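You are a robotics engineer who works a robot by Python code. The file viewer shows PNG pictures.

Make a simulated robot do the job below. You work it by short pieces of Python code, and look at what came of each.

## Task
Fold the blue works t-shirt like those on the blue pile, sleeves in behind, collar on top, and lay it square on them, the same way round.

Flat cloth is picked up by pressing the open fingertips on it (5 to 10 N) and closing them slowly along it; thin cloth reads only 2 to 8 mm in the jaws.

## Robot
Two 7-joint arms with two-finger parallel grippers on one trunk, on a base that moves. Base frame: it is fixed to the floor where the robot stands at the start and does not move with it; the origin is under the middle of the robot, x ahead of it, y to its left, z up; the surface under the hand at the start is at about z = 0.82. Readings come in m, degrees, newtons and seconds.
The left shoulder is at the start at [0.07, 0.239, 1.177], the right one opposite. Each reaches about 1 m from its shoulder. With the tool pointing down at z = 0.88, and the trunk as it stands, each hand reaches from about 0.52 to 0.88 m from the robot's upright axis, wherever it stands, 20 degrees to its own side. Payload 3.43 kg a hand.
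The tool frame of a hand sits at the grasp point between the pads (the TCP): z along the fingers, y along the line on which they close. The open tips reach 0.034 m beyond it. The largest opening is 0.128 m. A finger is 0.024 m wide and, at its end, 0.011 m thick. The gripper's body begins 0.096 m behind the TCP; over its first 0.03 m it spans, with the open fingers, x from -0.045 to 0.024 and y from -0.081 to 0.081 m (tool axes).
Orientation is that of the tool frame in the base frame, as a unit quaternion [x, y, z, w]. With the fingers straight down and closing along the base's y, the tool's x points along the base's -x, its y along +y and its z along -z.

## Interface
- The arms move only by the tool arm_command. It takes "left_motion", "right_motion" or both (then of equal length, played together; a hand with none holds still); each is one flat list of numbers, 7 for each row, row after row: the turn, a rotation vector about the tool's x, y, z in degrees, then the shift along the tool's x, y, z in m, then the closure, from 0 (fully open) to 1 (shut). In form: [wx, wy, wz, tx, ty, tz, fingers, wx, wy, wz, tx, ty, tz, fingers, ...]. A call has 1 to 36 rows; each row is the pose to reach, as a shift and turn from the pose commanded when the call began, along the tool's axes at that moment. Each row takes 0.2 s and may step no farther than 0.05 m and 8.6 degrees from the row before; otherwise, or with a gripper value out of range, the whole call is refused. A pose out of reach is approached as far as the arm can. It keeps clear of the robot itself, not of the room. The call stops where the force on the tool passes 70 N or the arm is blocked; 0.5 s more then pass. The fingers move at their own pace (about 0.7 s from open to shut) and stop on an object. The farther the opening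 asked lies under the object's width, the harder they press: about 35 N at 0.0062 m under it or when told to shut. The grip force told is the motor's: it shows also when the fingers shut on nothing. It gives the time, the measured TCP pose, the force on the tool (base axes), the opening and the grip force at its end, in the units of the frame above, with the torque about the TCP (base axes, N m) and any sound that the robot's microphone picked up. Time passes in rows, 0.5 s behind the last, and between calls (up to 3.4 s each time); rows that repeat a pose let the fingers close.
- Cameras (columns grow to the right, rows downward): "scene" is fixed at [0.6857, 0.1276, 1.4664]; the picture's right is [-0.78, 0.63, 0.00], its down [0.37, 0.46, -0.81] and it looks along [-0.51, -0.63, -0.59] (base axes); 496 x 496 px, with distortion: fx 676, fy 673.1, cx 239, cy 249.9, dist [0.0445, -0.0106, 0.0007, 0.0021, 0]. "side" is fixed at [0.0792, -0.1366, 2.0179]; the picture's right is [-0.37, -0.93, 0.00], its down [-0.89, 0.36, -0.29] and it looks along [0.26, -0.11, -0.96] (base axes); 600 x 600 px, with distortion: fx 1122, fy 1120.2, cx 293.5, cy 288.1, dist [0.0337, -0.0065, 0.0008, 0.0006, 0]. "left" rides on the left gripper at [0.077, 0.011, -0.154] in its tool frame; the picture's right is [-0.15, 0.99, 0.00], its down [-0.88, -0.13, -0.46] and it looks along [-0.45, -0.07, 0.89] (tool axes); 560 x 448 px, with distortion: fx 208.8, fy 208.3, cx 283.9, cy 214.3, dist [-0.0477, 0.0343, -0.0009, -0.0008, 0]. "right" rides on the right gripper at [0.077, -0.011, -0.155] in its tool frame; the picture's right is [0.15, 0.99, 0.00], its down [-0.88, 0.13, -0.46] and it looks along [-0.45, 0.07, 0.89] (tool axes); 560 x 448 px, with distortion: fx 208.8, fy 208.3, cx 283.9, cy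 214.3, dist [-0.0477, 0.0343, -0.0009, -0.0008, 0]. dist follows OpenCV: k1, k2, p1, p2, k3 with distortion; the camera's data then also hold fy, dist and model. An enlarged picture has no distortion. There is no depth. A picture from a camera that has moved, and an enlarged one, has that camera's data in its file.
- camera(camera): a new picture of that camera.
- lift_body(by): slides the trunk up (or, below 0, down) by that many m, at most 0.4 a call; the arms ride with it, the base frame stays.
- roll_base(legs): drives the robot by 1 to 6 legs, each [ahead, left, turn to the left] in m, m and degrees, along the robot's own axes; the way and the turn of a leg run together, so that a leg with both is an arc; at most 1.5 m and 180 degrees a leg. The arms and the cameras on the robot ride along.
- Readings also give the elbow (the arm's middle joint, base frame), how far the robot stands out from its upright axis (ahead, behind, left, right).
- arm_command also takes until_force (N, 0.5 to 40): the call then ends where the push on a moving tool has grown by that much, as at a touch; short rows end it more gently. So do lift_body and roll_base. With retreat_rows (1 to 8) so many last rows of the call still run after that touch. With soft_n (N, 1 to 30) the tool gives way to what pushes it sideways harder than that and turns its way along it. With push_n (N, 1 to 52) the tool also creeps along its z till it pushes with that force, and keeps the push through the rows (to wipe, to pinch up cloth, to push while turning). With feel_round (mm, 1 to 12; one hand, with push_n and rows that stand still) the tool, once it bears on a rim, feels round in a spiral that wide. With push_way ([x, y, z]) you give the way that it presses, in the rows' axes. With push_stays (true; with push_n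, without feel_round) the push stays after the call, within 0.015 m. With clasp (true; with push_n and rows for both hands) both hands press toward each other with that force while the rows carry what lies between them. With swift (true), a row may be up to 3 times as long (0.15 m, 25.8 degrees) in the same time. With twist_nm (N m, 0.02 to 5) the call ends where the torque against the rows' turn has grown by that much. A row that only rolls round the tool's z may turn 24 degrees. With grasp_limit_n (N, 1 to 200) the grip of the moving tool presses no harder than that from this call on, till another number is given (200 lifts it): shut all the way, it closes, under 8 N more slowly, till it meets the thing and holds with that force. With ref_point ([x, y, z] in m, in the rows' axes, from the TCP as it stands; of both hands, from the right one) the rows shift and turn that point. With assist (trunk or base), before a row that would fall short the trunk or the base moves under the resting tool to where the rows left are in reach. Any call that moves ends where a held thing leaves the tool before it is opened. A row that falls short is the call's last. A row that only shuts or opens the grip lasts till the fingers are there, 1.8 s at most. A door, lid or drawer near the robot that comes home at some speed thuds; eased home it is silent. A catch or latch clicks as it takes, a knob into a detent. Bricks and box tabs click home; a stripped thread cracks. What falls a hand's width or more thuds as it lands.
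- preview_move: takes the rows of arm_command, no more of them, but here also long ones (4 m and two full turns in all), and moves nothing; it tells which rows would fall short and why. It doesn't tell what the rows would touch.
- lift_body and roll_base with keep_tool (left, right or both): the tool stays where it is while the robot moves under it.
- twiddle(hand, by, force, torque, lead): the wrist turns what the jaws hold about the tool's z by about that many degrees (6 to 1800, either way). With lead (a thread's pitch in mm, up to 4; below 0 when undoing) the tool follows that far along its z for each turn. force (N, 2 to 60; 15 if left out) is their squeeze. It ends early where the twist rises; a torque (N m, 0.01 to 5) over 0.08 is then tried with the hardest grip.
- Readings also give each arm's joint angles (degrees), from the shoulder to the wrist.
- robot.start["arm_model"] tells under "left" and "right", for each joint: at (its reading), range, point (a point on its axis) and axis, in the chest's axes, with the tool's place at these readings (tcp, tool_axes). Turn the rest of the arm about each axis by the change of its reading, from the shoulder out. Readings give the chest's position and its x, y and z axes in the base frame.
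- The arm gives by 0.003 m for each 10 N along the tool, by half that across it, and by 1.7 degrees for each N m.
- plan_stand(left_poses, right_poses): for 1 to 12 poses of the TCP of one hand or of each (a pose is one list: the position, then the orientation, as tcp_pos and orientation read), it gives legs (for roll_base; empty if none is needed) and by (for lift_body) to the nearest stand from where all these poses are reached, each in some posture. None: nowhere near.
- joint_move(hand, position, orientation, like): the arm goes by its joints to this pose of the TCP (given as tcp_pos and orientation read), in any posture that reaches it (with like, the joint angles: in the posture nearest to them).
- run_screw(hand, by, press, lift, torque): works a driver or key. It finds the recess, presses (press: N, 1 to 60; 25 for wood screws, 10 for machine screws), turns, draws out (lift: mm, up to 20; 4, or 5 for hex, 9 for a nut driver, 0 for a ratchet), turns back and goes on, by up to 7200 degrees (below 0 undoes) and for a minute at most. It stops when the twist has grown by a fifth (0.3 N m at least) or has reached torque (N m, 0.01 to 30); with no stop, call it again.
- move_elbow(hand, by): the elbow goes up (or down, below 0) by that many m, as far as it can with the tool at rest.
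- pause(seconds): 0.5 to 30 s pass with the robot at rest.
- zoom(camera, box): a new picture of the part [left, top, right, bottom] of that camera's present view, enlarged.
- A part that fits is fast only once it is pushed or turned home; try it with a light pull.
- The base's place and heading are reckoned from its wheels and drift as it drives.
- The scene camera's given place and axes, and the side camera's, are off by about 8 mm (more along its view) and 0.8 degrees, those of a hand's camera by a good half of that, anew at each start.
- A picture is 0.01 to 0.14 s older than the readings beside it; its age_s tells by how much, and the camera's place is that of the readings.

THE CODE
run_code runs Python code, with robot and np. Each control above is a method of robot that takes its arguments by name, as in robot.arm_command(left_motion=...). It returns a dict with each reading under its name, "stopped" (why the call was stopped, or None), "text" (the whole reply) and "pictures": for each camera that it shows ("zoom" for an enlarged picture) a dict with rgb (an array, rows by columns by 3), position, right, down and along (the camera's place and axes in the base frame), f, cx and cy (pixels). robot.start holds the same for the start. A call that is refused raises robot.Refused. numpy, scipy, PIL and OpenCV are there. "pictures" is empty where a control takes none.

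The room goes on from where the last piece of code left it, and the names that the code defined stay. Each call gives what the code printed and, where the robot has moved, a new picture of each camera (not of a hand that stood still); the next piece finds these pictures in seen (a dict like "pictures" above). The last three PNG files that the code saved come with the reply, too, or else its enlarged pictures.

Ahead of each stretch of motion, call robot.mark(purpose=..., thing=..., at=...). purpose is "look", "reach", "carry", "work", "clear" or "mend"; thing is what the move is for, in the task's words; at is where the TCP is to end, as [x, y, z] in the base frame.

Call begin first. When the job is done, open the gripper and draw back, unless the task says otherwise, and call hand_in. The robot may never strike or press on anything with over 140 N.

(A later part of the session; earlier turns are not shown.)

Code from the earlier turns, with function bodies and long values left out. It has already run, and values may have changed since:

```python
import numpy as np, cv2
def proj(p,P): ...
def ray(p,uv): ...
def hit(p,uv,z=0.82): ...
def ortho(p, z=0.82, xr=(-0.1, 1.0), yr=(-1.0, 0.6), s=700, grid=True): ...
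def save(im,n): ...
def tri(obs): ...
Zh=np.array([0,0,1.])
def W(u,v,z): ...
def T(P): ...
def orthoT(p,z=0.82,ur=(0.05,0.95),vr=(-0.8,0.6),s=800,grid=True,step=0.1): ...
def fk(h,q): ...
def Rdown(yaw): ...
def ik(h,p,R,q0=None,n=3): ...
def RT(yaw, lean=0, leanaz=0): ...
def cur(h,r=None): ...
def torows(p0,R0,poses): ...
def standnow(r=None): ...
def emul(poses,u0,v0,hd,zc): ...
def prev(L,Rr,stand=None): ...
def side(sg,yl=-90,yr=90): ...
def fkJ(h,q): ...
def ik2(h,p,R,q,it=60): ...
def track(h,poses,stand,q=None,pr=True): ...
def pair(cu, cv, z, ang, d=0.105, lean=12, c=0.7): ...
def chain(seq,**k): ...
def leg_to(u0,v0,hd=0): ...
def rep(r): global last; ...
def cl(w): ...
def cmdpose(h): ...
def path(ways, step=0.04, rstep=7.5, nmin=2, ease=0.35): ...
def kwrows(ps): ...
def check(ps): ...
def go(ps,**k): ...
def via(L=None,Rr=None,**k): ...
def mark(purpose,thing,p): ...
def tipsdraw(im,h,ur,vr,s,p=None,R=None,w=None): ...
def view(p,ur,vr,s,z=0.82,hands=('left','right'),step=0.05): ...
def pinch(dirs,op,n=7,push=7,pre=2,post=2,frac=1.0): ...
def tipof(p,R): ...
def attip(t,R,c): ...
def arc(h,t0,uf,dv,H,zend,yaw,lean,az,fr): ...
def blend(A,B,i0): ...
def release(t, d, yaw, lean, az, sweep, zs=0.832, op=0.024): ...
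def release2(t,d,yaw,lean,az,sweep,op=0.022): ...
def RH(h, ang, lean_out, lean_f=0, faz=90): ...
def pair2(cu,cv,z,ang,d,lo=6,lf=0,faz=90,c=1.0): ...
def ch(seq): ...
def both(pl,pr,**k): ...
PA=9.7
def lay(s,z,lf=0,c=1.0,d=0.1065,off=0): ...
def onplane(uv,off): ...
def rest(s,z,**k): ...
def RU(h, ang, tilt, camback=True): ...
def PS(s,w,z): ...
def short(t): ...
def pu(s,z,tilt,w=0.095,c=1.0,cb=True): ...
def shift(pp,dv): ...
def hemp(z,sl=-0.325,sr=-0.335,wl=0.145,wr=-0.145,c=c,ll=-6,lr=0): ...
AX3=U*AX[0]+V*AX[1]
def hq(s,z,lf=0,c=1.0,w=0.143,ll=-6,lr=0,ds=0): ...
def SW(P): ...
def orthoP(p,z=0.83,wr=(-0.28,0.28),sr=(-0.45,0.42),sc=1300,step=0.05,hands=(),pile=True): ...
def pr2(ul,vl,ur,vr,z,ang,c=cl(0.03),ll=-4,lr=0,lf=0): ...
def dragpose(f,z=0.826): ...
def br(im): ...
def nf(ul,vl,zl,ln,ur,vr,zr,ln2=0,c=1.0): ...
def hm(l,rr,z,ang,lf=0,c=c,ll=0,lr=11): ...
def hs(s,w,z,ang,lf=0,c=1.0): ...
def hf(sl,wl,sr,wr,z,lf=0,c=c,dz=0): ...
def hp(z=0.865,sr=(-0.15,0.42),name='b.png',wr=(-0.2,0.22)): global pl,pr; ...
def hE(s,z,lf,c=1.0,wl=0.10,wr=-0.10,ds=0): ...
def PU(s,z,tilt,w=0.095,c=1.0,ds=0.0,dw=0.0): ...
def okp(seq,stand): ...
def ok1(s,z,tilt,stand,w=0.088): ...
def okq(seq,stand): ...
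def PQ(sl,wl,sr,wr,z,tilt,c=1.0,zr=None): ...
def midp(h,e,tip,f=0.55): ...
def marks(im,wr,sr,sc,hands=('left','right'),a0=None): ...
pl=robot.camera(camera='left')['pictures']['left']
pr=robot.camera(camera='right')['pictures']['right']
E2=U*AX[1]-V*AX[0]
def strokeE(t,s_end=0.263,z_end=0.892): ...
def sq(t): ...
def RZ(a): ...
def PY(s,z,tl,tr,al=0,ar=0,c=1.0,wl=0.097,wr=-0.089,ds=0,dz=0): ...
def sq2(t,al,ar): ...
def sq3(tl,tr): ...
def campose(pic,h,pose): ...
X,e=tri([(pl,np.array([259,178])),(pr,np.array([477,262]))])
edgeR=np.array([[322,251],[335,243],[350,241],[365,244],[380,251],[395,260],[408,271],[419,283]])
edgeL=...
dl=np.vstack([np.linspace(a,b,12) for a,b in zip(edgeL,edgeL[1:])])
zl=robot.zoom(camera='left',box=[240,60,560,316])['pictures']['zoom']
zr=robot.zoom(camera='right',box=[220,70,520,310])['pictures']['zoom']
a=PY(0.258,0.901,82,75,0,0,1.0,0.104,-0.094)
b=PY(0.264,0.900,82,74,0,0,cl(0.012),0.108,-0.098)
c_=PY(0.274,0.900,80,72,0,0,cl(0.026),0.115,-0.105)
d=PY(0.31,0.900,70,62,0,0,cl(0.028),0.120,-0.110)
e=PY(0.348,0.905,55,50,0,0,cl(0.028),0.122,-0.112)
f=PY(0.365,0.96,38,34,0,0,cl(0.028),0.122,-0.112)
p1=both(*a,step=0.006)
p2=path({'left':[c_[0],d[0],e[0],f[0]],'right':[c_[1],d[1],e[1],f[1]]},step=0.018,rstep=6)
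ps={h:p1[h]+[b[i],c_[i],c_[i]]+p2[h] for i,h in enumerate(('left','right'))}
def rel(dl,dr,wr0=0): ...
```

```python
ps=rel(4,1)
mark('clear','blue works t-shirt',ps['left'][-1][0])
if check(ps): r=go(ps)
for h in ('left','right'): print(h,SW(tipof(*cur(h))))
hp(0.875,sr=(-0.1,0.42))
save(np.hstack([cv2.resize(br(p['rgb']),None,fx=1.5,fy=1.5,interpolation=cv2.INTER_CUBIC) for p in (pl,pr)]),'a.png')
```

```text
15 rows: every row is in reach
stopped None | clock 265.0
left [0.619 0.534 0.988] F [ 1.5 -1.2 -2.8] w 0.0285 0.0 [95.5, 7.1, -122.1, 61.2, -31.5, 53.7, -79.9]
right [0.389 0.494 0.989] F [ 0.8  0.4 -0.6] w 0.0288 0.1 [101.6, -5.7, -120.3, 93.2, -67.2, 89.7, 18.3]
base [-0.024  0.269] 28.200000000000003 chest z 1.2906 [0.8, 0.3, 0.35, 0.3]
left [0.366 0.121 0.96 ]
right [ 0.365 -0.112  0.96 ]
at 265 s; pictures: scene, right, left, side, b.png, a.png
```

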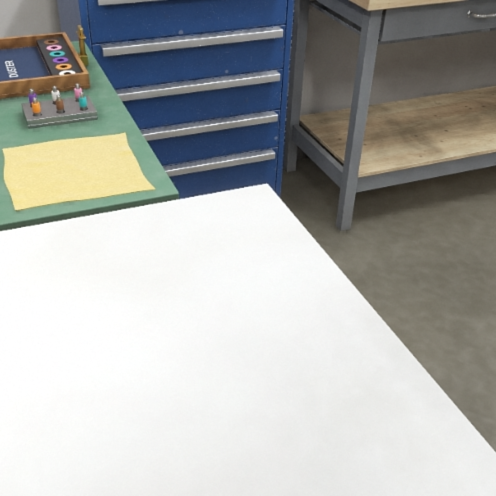

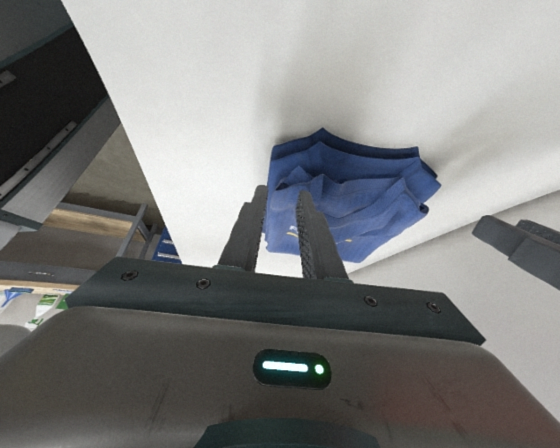

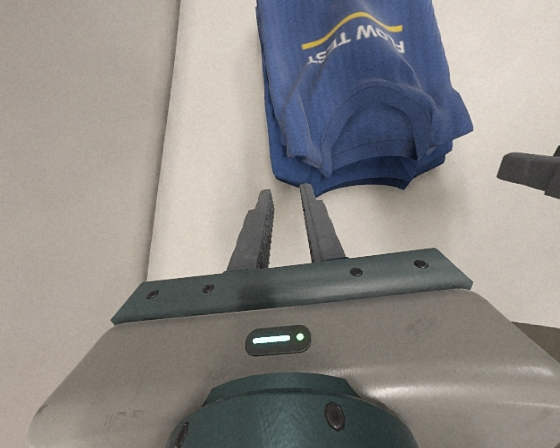

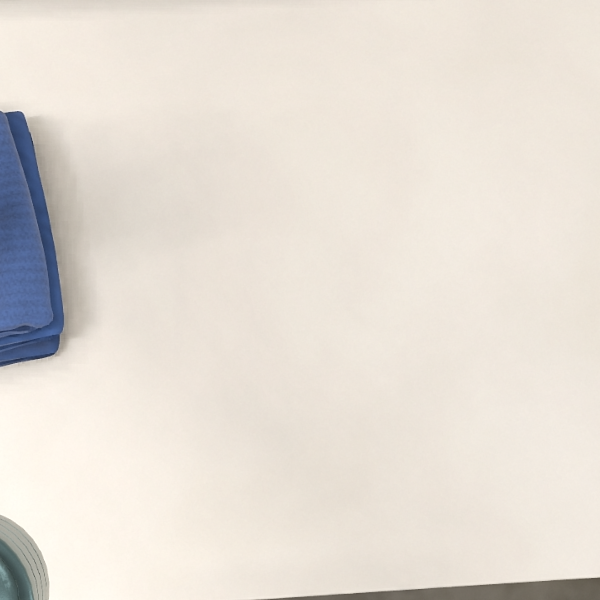

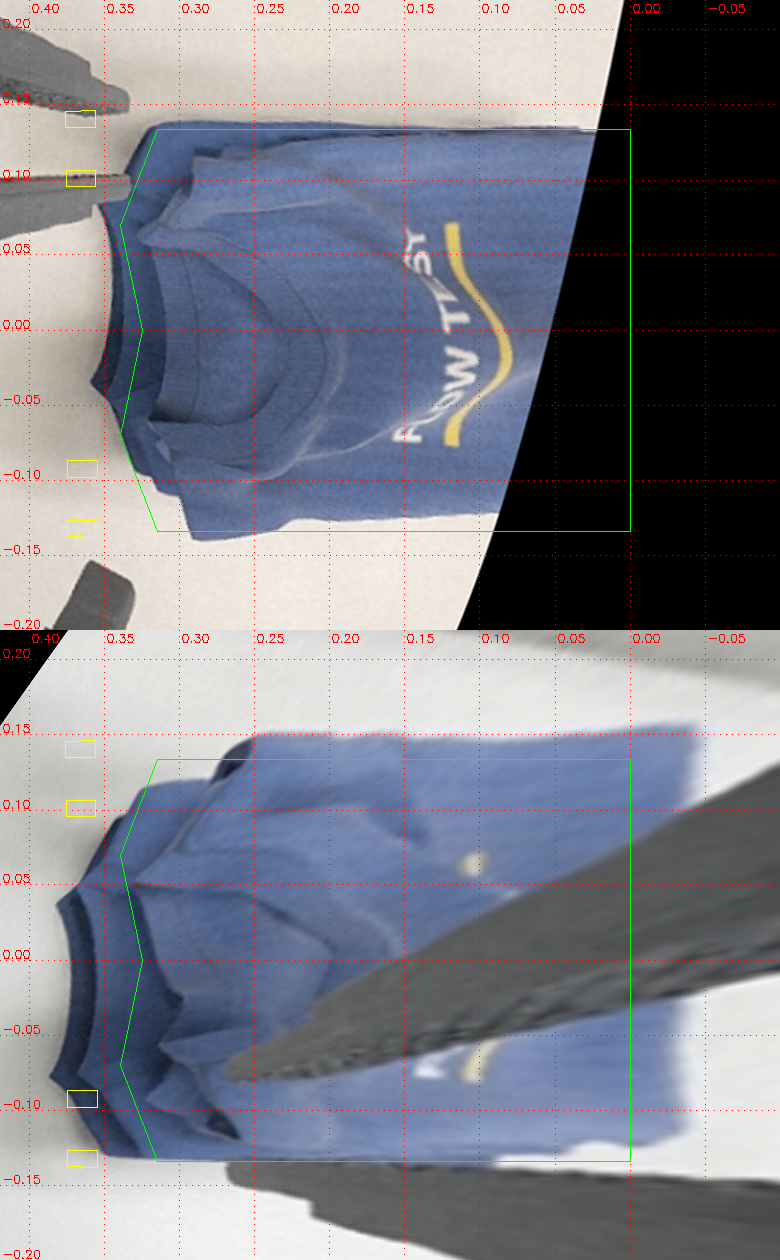

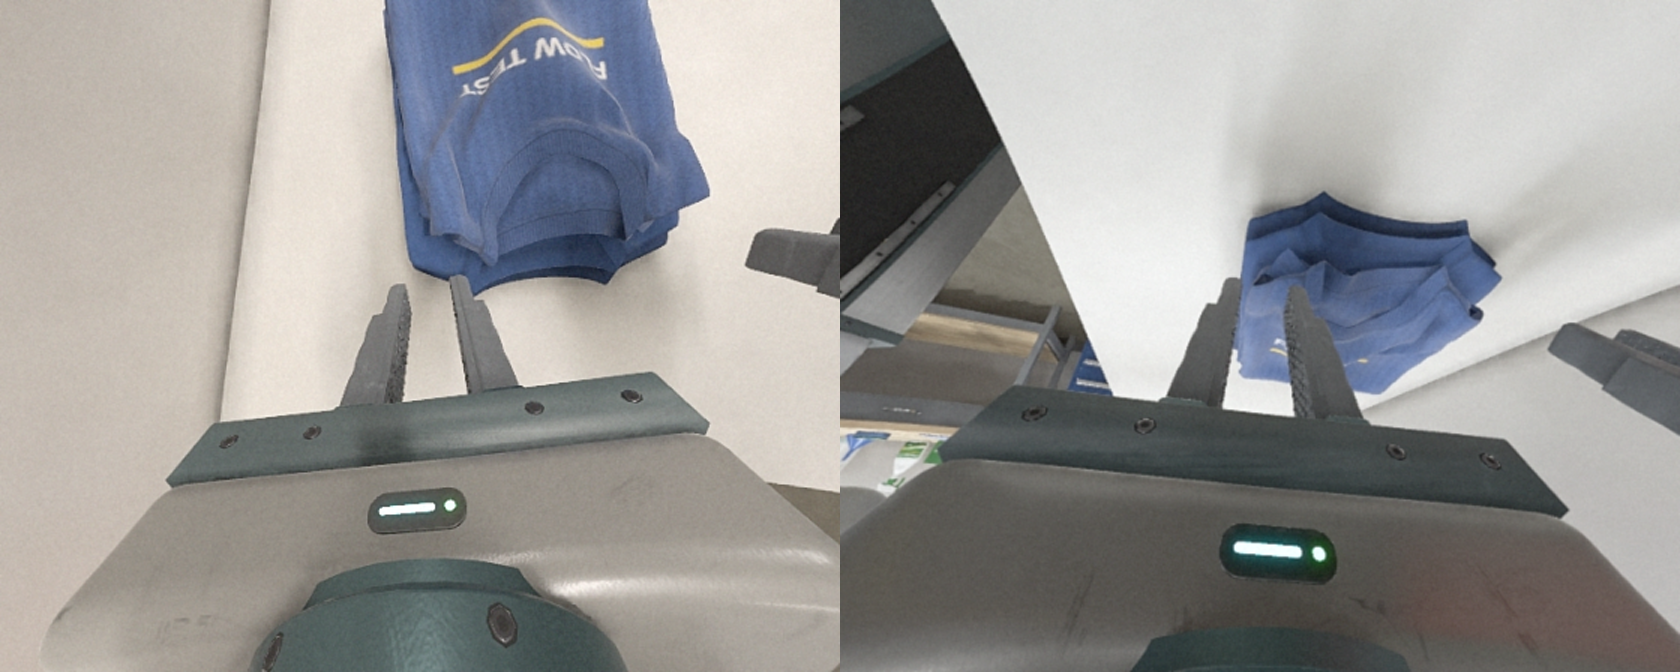

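```python
zl=robot.zoom(camera='left',box=[235,0,495,208])['pictures']['zoom']
zr=robot.zoom(camera='right',box=[250,115,460,283])['pictures']['zoom']
save(cv2.resize(br(zl['rgb']),None,fx=2,fy=2,interpolation=cv2.INTER_CUBIC),'a.png')
save(cv2.resize(br(zr['rgb']),None,fx=2,fy=2,interpolation=cv2.INTER_CUBIC),'b.png')
print(zl['rgb'].shape,zr['rgb'].shape)
```

```text
(445, 560, 3) (445, 560, 3)
at 265 s; pictures: a.png, b.png
```

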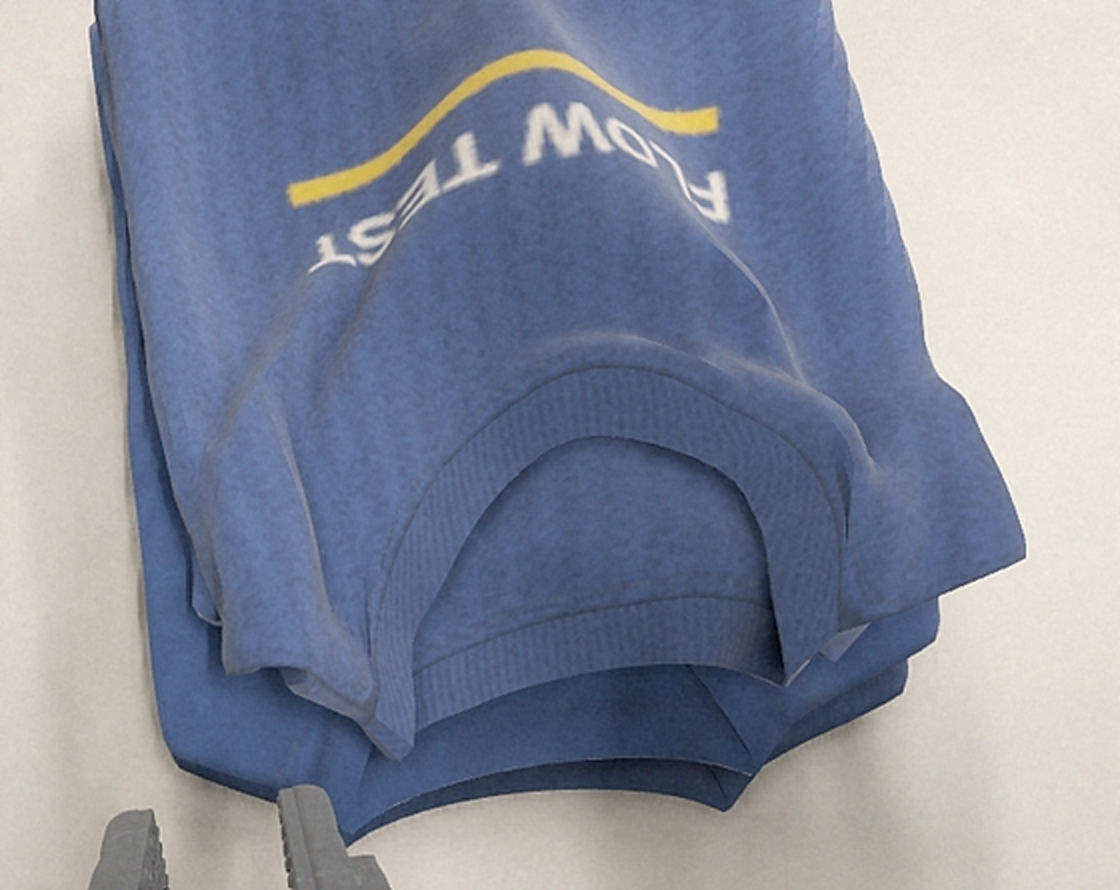

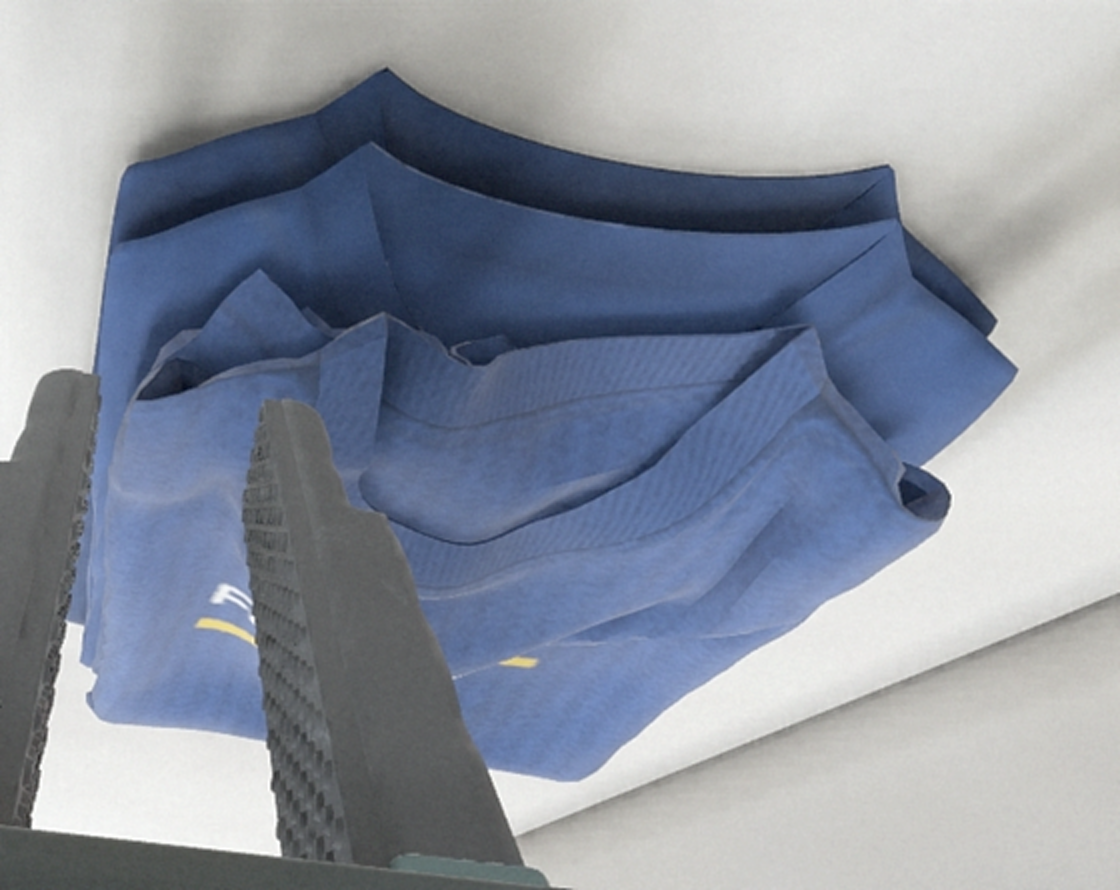

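```python
pts={'far tip':((400,758),(812,327)),'near tip':((787,685),(385,313)),'near corner':((1025,557),(137,398)),'far corner':((228,672),(948,510)),'yellow far':((290,196),(536,661)),'yellow near':((718,120),(198,624)),'neck low':((620,437),(460,544)),'pile tip near':((752,775),(373,142)),'pile tip far':((352,825),(898,220)),'pile corner near':((938,640),(115,245)),'pile corner far':((178,765),(1017,372))}
for k,(a,b) in pts.items():
    X,e=tri([(zl,np.array(a)/2),(zr,np.array(b)/2)]);print(k,SW(X),e)
# height of the bulge from the yellow line, which is straight on the cloth
A=SW(tri([(zl,np.array((290,196))/2),(zr,np.array((536,661))/2)])[0]);B=SW(tri([(zl,np.array((718,120))/2),(zr,np.array((198,624))/2)])[0])
for uv in ((370,172),(450,103),(535,58),(600,82),(660,118)):
    zs_=np.arange(0.86,0.95,0.001);q=np.array([SW(hit(zl,np.array(uv)/2,z)[0]) for z in zs_]);i=np.argmin(abs(q[:,0]-(A[0]+B[0])/2));print(uv,q[i])
```

```text
far tip [0.326 0.06  0.868] [array([ 1.1, -2.2]), array([ 2.8, -2. ])]
near tip [ 0.324 -0.058  0.883] [array([ 2.1, -2.6]), array([ 2.5, -2.7])]
near corner [ 0.302 -0.118  0.903] [array([ 4.9, -4.5]), array([ 3.5, -4.1])]
far corner [0.299 0.111 0.902] [array([ 2.6, -5.6]), array([ 6.5, -3.8])]
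yellow far [0.118 0.068 0.878] [array([ 2.5, -6. ]), array([ 3. , -3.1])]
yellow near [ 0.12  -0.079  0.88 ] [array([ 5.3, -7.8]), array([ 3.3, -4.1])]
neck low [ 0.247 -0.013  0.904] [array([ 1.6, -2.4]), array([ 1.6, -1.7])]
pile tip near [ 0.341 -0.066  0.84 ] [array([ 1.7, -2.3]), array([ 2.6, -2.8])]
pile tip far [0.342 0.077 0.844] [array([-0.1,  0.3]), array([-0.4,  0.3])]
pile corner near [ 0.305 -0.13   0.853] [array([ 4.6, -4.6]), array([ 4.1, -4.9])]
pile corner far [0.314 0.133 0.861] [array([ 2. , -4.4]), array([ 6.2, -3.4])]
(370, 172) [0.119 0.042 0.878]
(450, 103) [0.119 0.018 0.897]
(535, 58) [ 0.12  -0.007  0.907]
(600, 82) [ 0.119 -0.031  0.895]
(660, 118) [ 0.12  -0.057  0.879]
at 265 s; pictures: none, as the robot has not moved
```

```python
def along(p,uv,ss):
    o=SW(np.array(p['position']));d=SW(np.array(p['position'])+ray(p,np.array(uv)/2)[0])-o
    return [np.round(o+d*(s-o[0])/d[0],3).tolist() for s in ss]
for uv in ((455,680),(520,655),(600,635),(700,637)): print('R',uv,along(zr,uv,(0.12,0.16,0.2)))
for uv in ((460,588),(560,560),(690,520)): print('R neck',uv,along(zr,uv,(0.21,0.23,0.25)))
for uv in ((560,40),(660,160),(740,265),(800,370),(620,337),(400,235),(340,370)): print('L',uv,[SW(hit(zl,np.array(uv)/2,z)[0]).round(3).tolist() for z in (0.895,0.915)])
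```

```text
R (455, 680) [[0.12, 0.029, 0.895], [0.16, 0.014, 0.913], [0.2, -0.001, 0.93]]
R (520, 655) [[0.12, 0.058, 0.88], [0.16, 0.04, 0.899], [0.2, 0.023, 0.918]]
R (600, 635) [[0.12, 0.095, 0.866], [0.16, 0.074, 0.886], [0.2, 0.053, 0.906]]
R (700, 637) [[0.12, 0.141, 0.861], [0.16, 0.116, 0.881], [0.2, 0.09, 0.902]]
R neck (460, 588) [[0.21, -0.001, 0.9], [0.23, -0.008, 0.911], [0.25, -0.016, 0.922]]
R neck (560, 560) [[0.21, 0.036, 0.884], [0.23, 0.027, 0.896], [0.25, 0.017, 0.908]]
R neck (690, 520) [[0.21, 0.088, 0.86], [0.23, 0.075, 0.873], [0.25, 0.062, 0.887]]
L (560, 40) [[0.101, -0.021, 0.895], [0.124, -0.011, 0.915]]
L (660, 160) [[0.151, -0.044, 0.895], [0.171, -0.033, 0.915]]
L (740, 265) [[0.192, -0.062, 0.895], [0.209, -0.049, 0.915]]
L (800, 370) [[0.231, -0.072, 0.895], [0.244, -0.058, 0.915]]
L (620, 337) [[0.21, -0.022, 0.895], [0.225, -0.012, 0.915]]
L (400, 235) [[0.161, 0.04, 0.895], [0.18, 0.045, 0.915]]
L (340, 370) [[0.205, 0.066, 0.895], [0.221, 0.069, 0.915]]
at 265 s; pictures: none, as the robot has not moved
```

```python
Rv=RH('right',PA,0,0,PA+90)
c6=cl(0.06)
a=attip(PS(0.172,-0.006,0.93),Rv,c6)
m=midp('right',a,PS(0.26,-0.05,0.97),0.55)
ps=via(None,[m,a])
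mark('work','blue works t-shirt',attip(PS(0.172,-0.006,0.875),Rv,c6)[0])
zl0=zl
if check(ps):
    r=go(ps)
    print(SW(tipof(*cur('right'))))
    pr=robot.camera(camera='right')['pictures']['right'];pr0=pr
    save(orthoP(pr,0.88,wr=(-0.2,0.2),sr=(-0.05,0.4),sc=2000,hands=('right',)),'a.png')
```

```text
16 rows: every row is in reach
stopped None | clock 269.5
left [0.619 0.532 0.988] F [ 1.3 -0.8 -2.3] w 0.0285 0.2 [95.4, 7.0, -122.1, 61.1, -31.5, 53.7, -79.9]
right [0.529 0.302 0.964] F [-0.4 -0.3  0. ] w 0.0597 0.2 [103.9, 43.7, -124.0, 121.6, -94.5, 64.2, 94.8]
base [-0.024  0.269] 28.200000000000003 chest z 1.2903 [0.8, 0.3, 0.35, 0.6]
[ 0.172 -0.006  0.93 ]
at 270 s; pictures: scene, right, side, a.png
```

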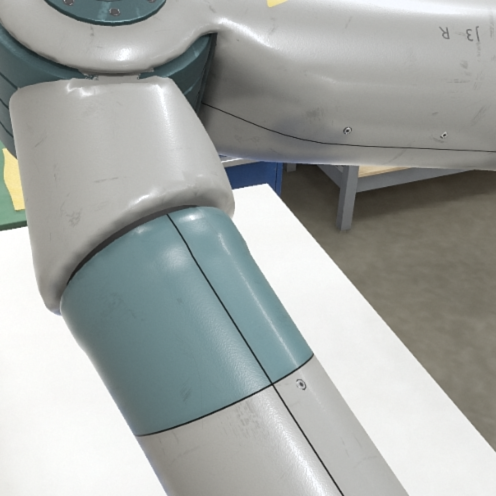

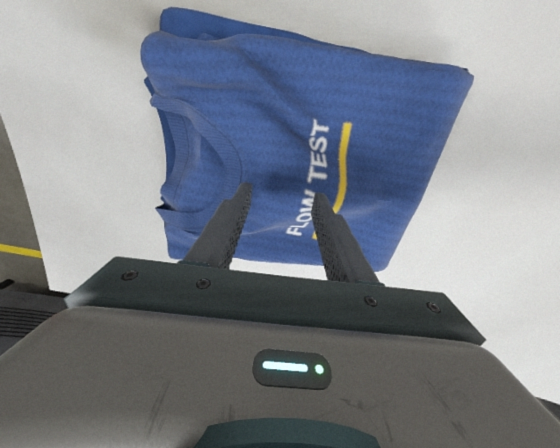

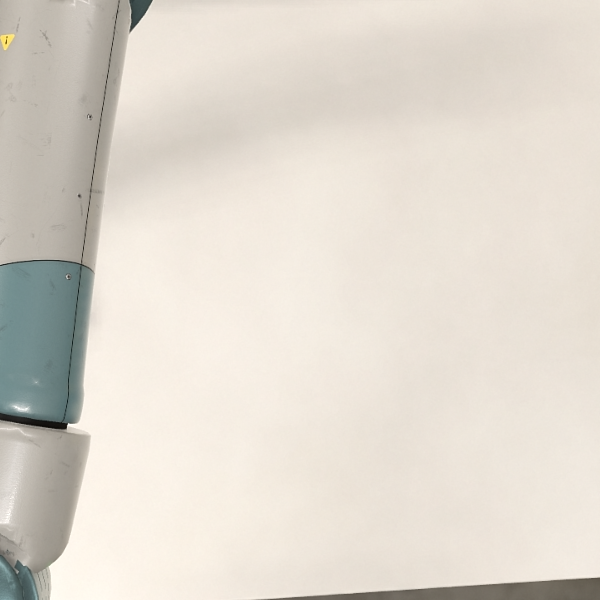

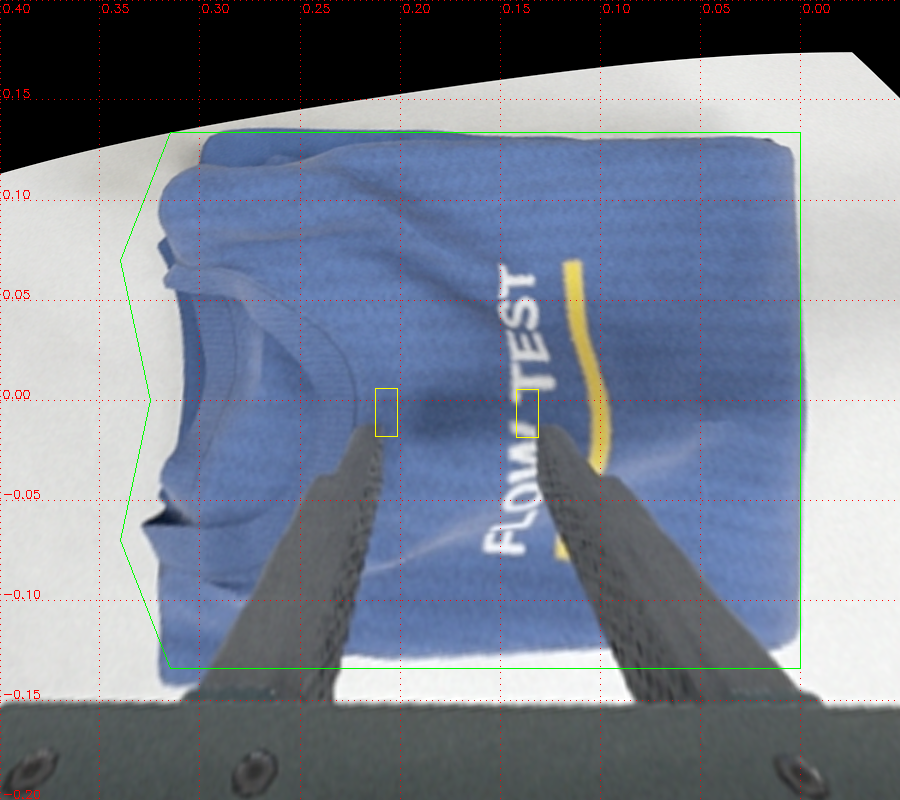

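```python
b=attip(PS(0.172,-0.006,0.866),Rv,c6)
mark('work','blue works t-shirt',b[0])
r=go(via(None,[b],step=0.005,ease=0),until_force=7)
print(SW(tipof(*cur('right'))))
zl=robot.zoom(camera='left',box=[235,0,495,208])['pictures']['zoom']
save(cv2.resize(br(zl['rgb']),None,fx=2,fy=2,interpolation=cv2.INTER_CUBIC),'a.png')
```

```text
stopped stopped in row 13 (right hand): the force on the tool changed by as much as was asked; the commanded pose now lies on the row's line, as far along as the tool got | clock 272.8
left [0.619 0.532 0.988] F [ 1.5 -1.1 -2.4] w 0.0285 0.1 [95.5, 7.0, -122.0, 61.1, -31.4, 53.8, -79.9]
right [0.529 0.303 0.909] F [ 0.  -0.4  4.8] w 0.0597 0.5 [98.0, 42.0, -125.7, 118.7, -100.2, 60.9, 96.2]
base [-0.024  0.269] 28.200000000000003 chest z 1.2895 [0.8, 0.3, 0.35, 0.59]
[ 0.172 -0.006  0.875]
at 273 s; pictures: scene, right, side, a.png
```

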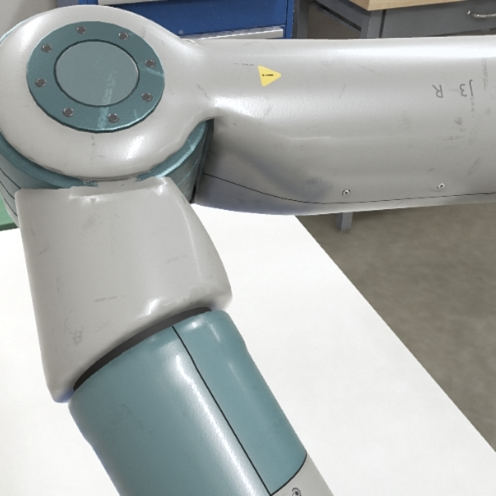

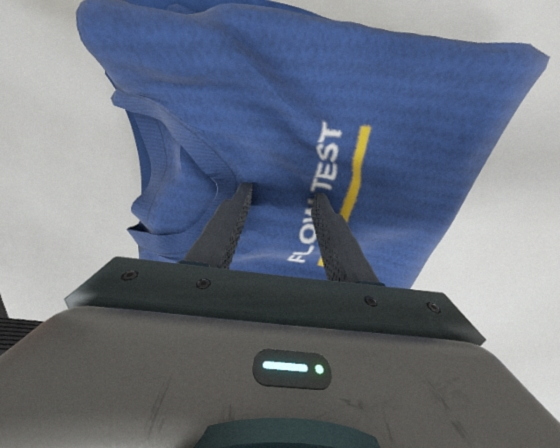

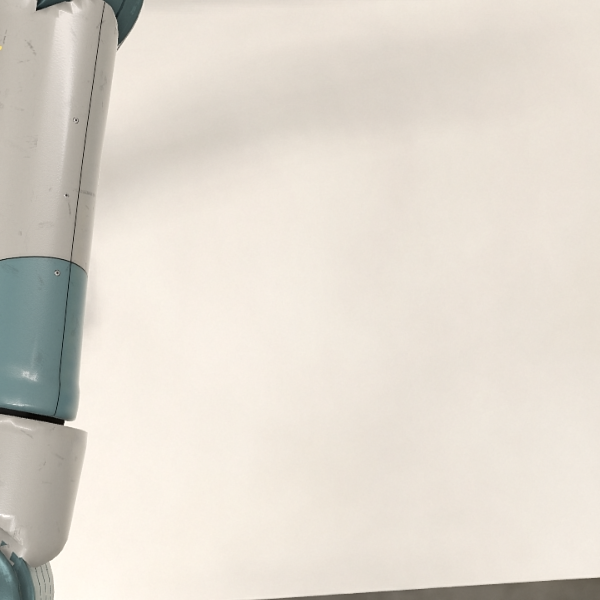

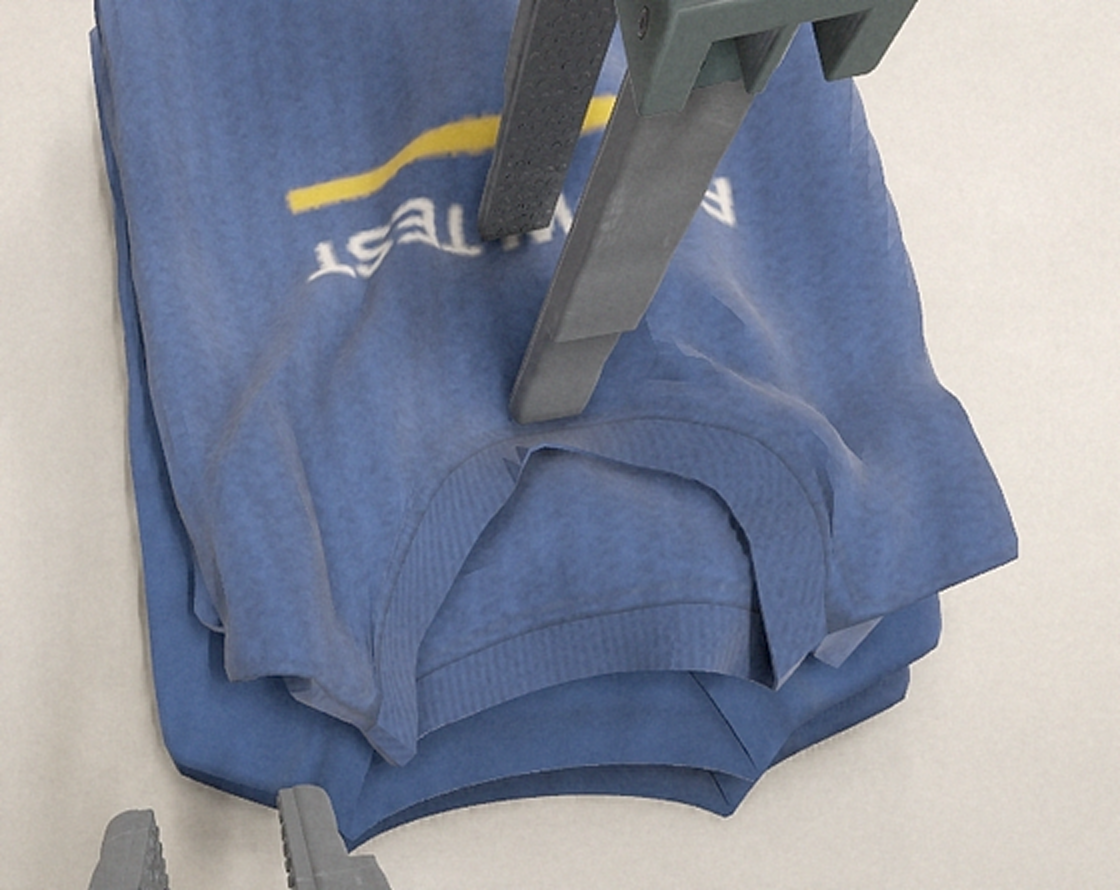

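```python
b=attip(PS(0.172,-0.012,0.95),Rv,c6)
mark('clear','blue works t-shirt',b[0])
r=go(via(None,[b],step=0.025))
zl=robot.zoom(camera='left',box=[235,0,495,208])['pictures']['zoom']
zr=robot.zoom(camera='right',box=[130,20,470,292])['pictures']['zoom']
save(cv2.resize(br(zl['rgb']),None,fx=2,fy=2,interpolation=cv2.INTER_CUBIC),'a.png')
save(cv2.resize(br(zr['rgb']),None,fx=2,fy=2,interpolation=cv2.INTER_CUBIC),'b.png')
```

```text
stopped None | clock 274.6
left [0.619 0.532 0.988] F [ 1.2 -1.2 -2.3] w 0.0285 0.0 [95.5, 7.1, -122.0, 61.2, -31.4, 53.8, -79.9]
right [0.524 0.301 0.983] F [ 0.6 -0.1 -0.2] w 0.0597 0.1 [105.6, 44.7, -122.8, 123.1, -92.4, 65.6, 94.6]
base [-0.024  0.269] 28.200000000000003 chest z 1.2896 [0.8, 0.3, 0.35, 0.6]
at 275 s; pictures: scene, right, side, a.png, b.png
```

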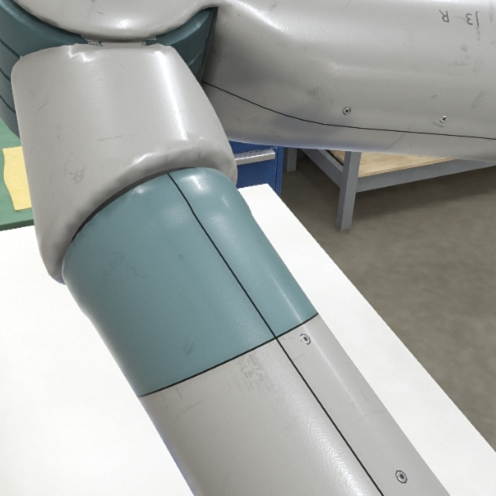

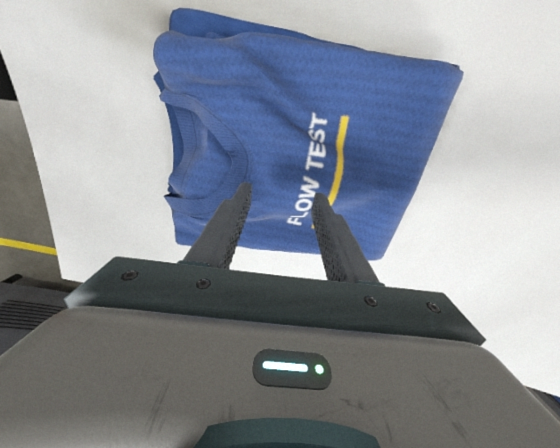

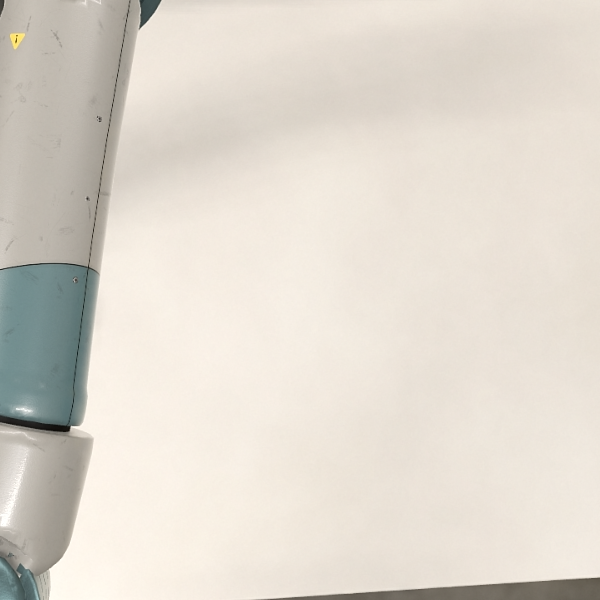

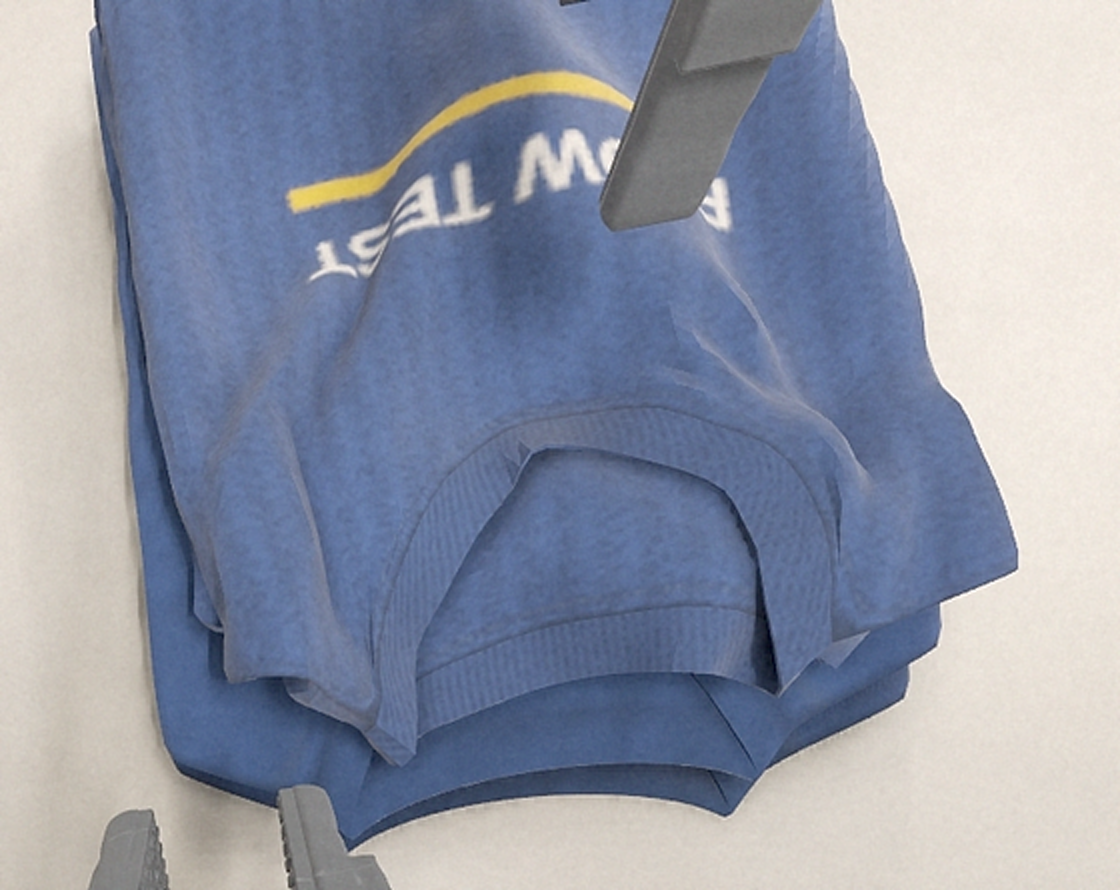

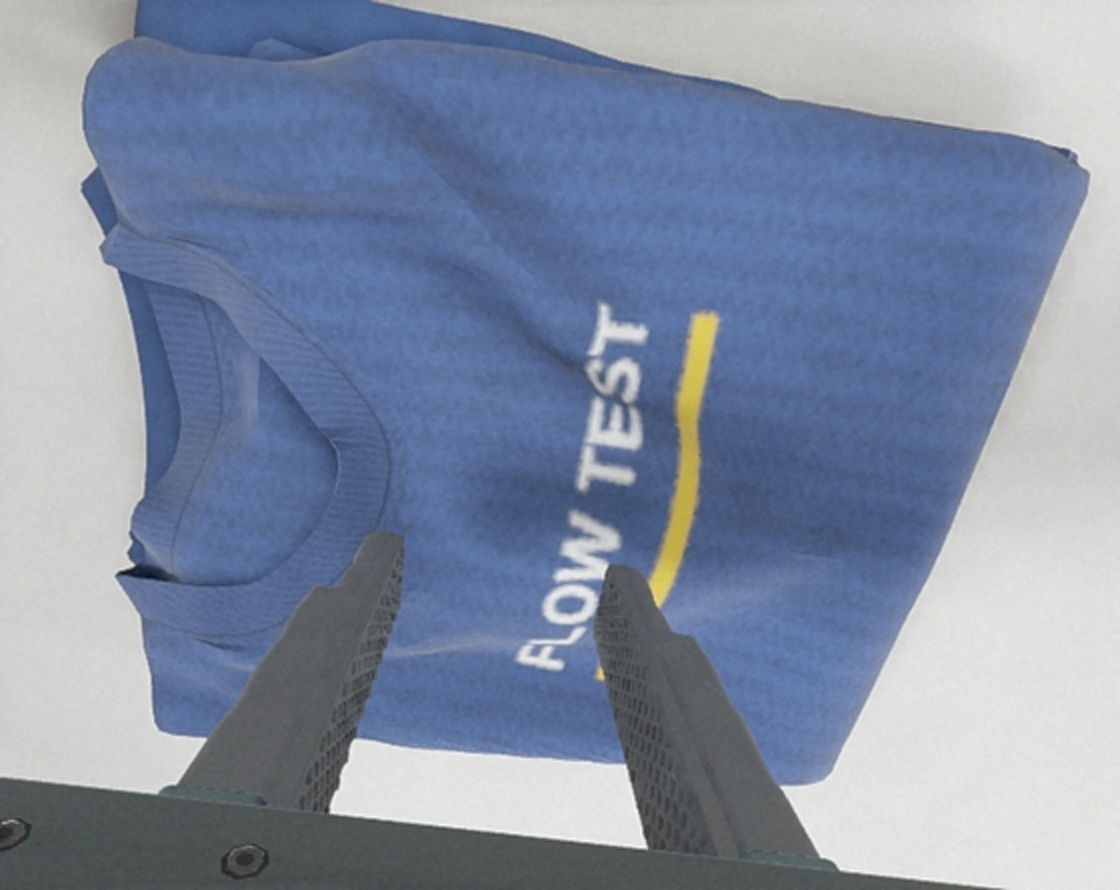

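```python
pts={'far tip':((402,765),(103,255)),'near tip':((781,695),(118,576)),'near corner':((1017,568),(158,732)),'yellow far':((290,200),(706,315)),'T top far':((308,278),(600,305)),'T foot mid':((460,168),(640,468)),'W foot':((565,130),(622,540)),'F top':((732,228),(517,662)),'neck notch':((535,450),(338,442))}
for k,(a,b) in pts.items():
    X,e=tri([(zl,np.array(a)/2),(zr,np.array(b)/2)]);print(k,SW(X),e)
pl=robot.camera(camera='left')['pictures']['left'];pr=robot.camera(camera='right')['pictures']['right']
save(orthoP(pr,0.878,wr=(-0.2,0.2),sr=(-0.05,0.4),sc=2000),'a.png')
```

```text
far tip [0.326 0.058 0.863] [array([ 1.9, -0.1]), array([ 0.2, -2. ])]
near tip [ 0.325 -0.058  0.881] [array([ 3.8, -0.7]), array([ 0.6, -2.4])]
near corner [ 0.304 -0.116  0.903] [array([ 6.6, -1.9]), array([ 0.9, -3.3])]
yellow far [0.109 0.069 0.865] [array([ 0.2, -0.1]), array([ 0.1, -0.2])]
T top far [0.149 0.067 0.873] [array([ 1., -0.]), array([ 0.4, -1.1])]
T foot mid [0.124 0.013 0.88 ] [array([-1.4,  0.2]), array([-0.4,  1.2])]
W foot [ 0.127 -0.016  0.889] [array([-6.2,  1.5]), array([-1.8,  4.7])]
F top [ 0.156 -0.079  0.872] [array([ 3.2, -1.4]), array([ 0.5, -2. ])]
neck notch [0.236 0.008 0.888] [array([-1.5,  0.2]), array([-0.3,  1.2])]
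at 275 s; pictures: a.png
```

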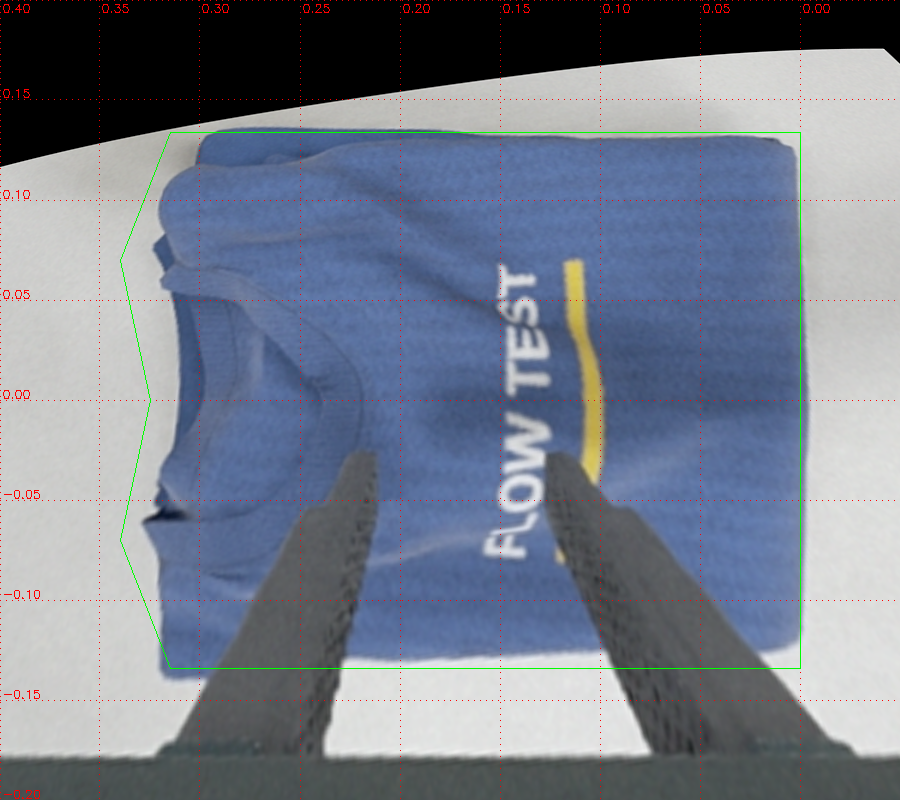

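```python
def PP(zl_,zr_,dw=0):
    return [attip(PS(0.277,0.096+dw,zl_),RU('left',PA,15),cl(0.008)),attip(PS(0.275,-0.104-dw,zr_),RH('right',PA,6,0,PA+90),cl(0.022))]
a=PP(0.917,0.921);b=PP(0.858,0.862,0.004)
ml=midp('left',a[0],PS(0.31,0.105,0.945),0.55);mr=midp('right',a[1],PS(0.24,-0.075,0.945),0.55)
ps=via([ml,a[0]],[mr,a[1]],step=0.03)
mark('work','blue works t-shirt',b[0][0])
if check(ps):
    r=go(ps)
    ps=both(*b,step=0.005,ease=0)
    if check(ps): r=go(ps,until_force=6)
    for h in ('left','right'): print(h,SW(tipof(*cur(h))))
```

```text
6 rows: every row is in reach
stopped None | clock 276.8
left [0.61  0.431 0.95 ] F [ 0.7 -0.1 -0.7] w 0.007 0.0 [98.9, -7.9, -127.6, 65.4, -48.6, 49.9, -53.9]
right [0.411 0.387 0.954] F [ 1.1  0.4 -0.6] w 0.0217 0.0 [99.1, 25.0, -119.8, 131.4, -107.0, 68.4, 127.8]
base [-0.024  0.269] 28.200000000000003 chest z 1.2901 [0.72, 0.3, 0.31, 0.48]
12 rows: every row is in reach
stopped stopped in row 12 (left hand): the force on the tool changed by as much as was asked; the commanded pose now lies on the row's line, as far along as the tool got | clock 279.9
left [0.614 0.432 0.9  ] F [-0.3 -0.5  1.9] w 0.0073 0.0 [92.1, -8.1, -125.4, 60.7, -54.5, 50.7, -54.2]
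right [0.407 0.387 0.903] F [ 0.3 -0.1  2.2] w 0.0217 0.5 [93.7, 23.6, -122.8, 128.9, -113.8, 67.3, 129.6]
base [-0.024  0.269] 28.200000000000003 chest z 1.2888 [0.72, 0.3, 0.31, 0.47]
left [0.276 0.099 0.868]
right [ 0.276 -0.108  0.869]
at 280 s; pictures: scene, right, left, side
```

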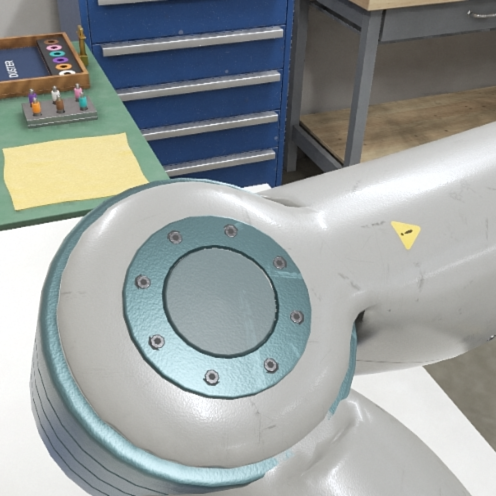

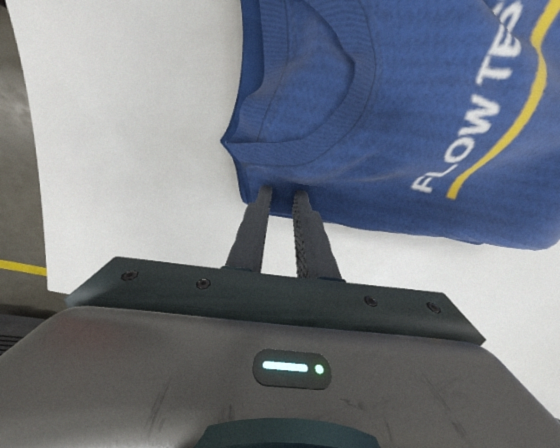

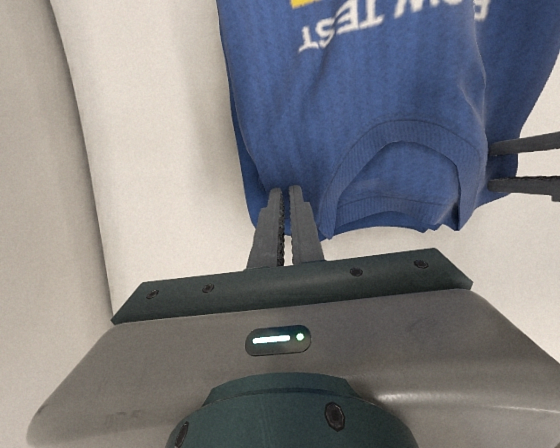

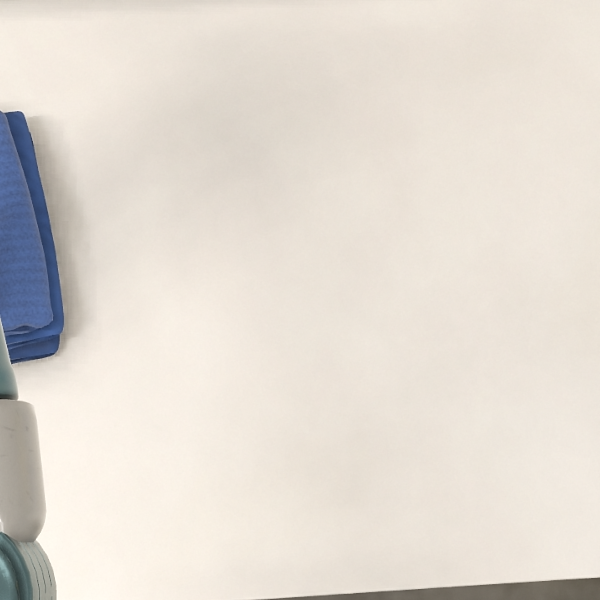

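```python
(pL,RL,cL),(pR,RR,cR)=cmdpose('left'),cmdpose('right')
dL=E2*0.015+AX3*0.002-Zh*0.002;dR=-E2*0.008+AX3*0.002-Zh*0.001
sp={'left':[(pL+dL*k/4,RL,cL) for k in (1,2,3,4)],'right':[(pR+dR*k/4,RR,cR) for k in (1,2,3,4)]}
l0,r0=sp['left'][-1],sp['right'][-1]
l1=(l0[0]+Zh*0.04,RL,cL);r1=(r0[0]+Zh*0.04,RR,cR)
l2=attip(PS(0.33,0.12,0.99),RU('left',PA,22),cl(0.07));r2=attip(PS(0.23,-0.14,0.99),RH('right',PA,12,0,PA+90),cl(0.07))
up=path({'left':[l0,l1,l2],'right':[r0,r1,r2]},step=0.025)
mark('work','blue works t-shirt',l0[0])
ps={h:sp[h]+[sp[h][-1]]+up[h] for h in sp}
if check(ps):
    go({h:sp[h] for h in sp})
    mark('clear','blue works t-shirt',l2[0])
    r=go(up)
pl=robot.camera(camera='left')['pictures']['left'];pr=robot.camera(camera='right')['pictures']['right']
zl=robot.zoom(camera='left',box=[225,0,495,216])['pictures']['zoom']
zr=robot.zoom(camera='right',box=[190,0,500,248])['pictures']['zoom']
save(cv2.resize(br(zl['rgb']),None,fx=2,fy=2,interpolation=cv2.INTER_CUBIC),'a.png')
save(cv2.resize(br(zr['rgb']),None,fx=2,fy=2,interpolation=cv2.INTER_CUBIC),'b.png')
save(np.vstack([orthoP(p,0.875,wr=(-0.18,0.18),sr=(-0.05,0.4),sc=1800) for p in (pl,pr)]),'c.png')
```

```text
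12 rows: right hand would fall short: row 12 (row 12: joint 4 at its end (1 is at the shoulder); short by 0.01 m and 1.0 degrees; the last pose is in reach with the trunk moved by 0.05 m; with assist the robot looks for a place from which the rows are in reach)
at 280 s; pictures: scene, side, a.png, b.png, c.png
```

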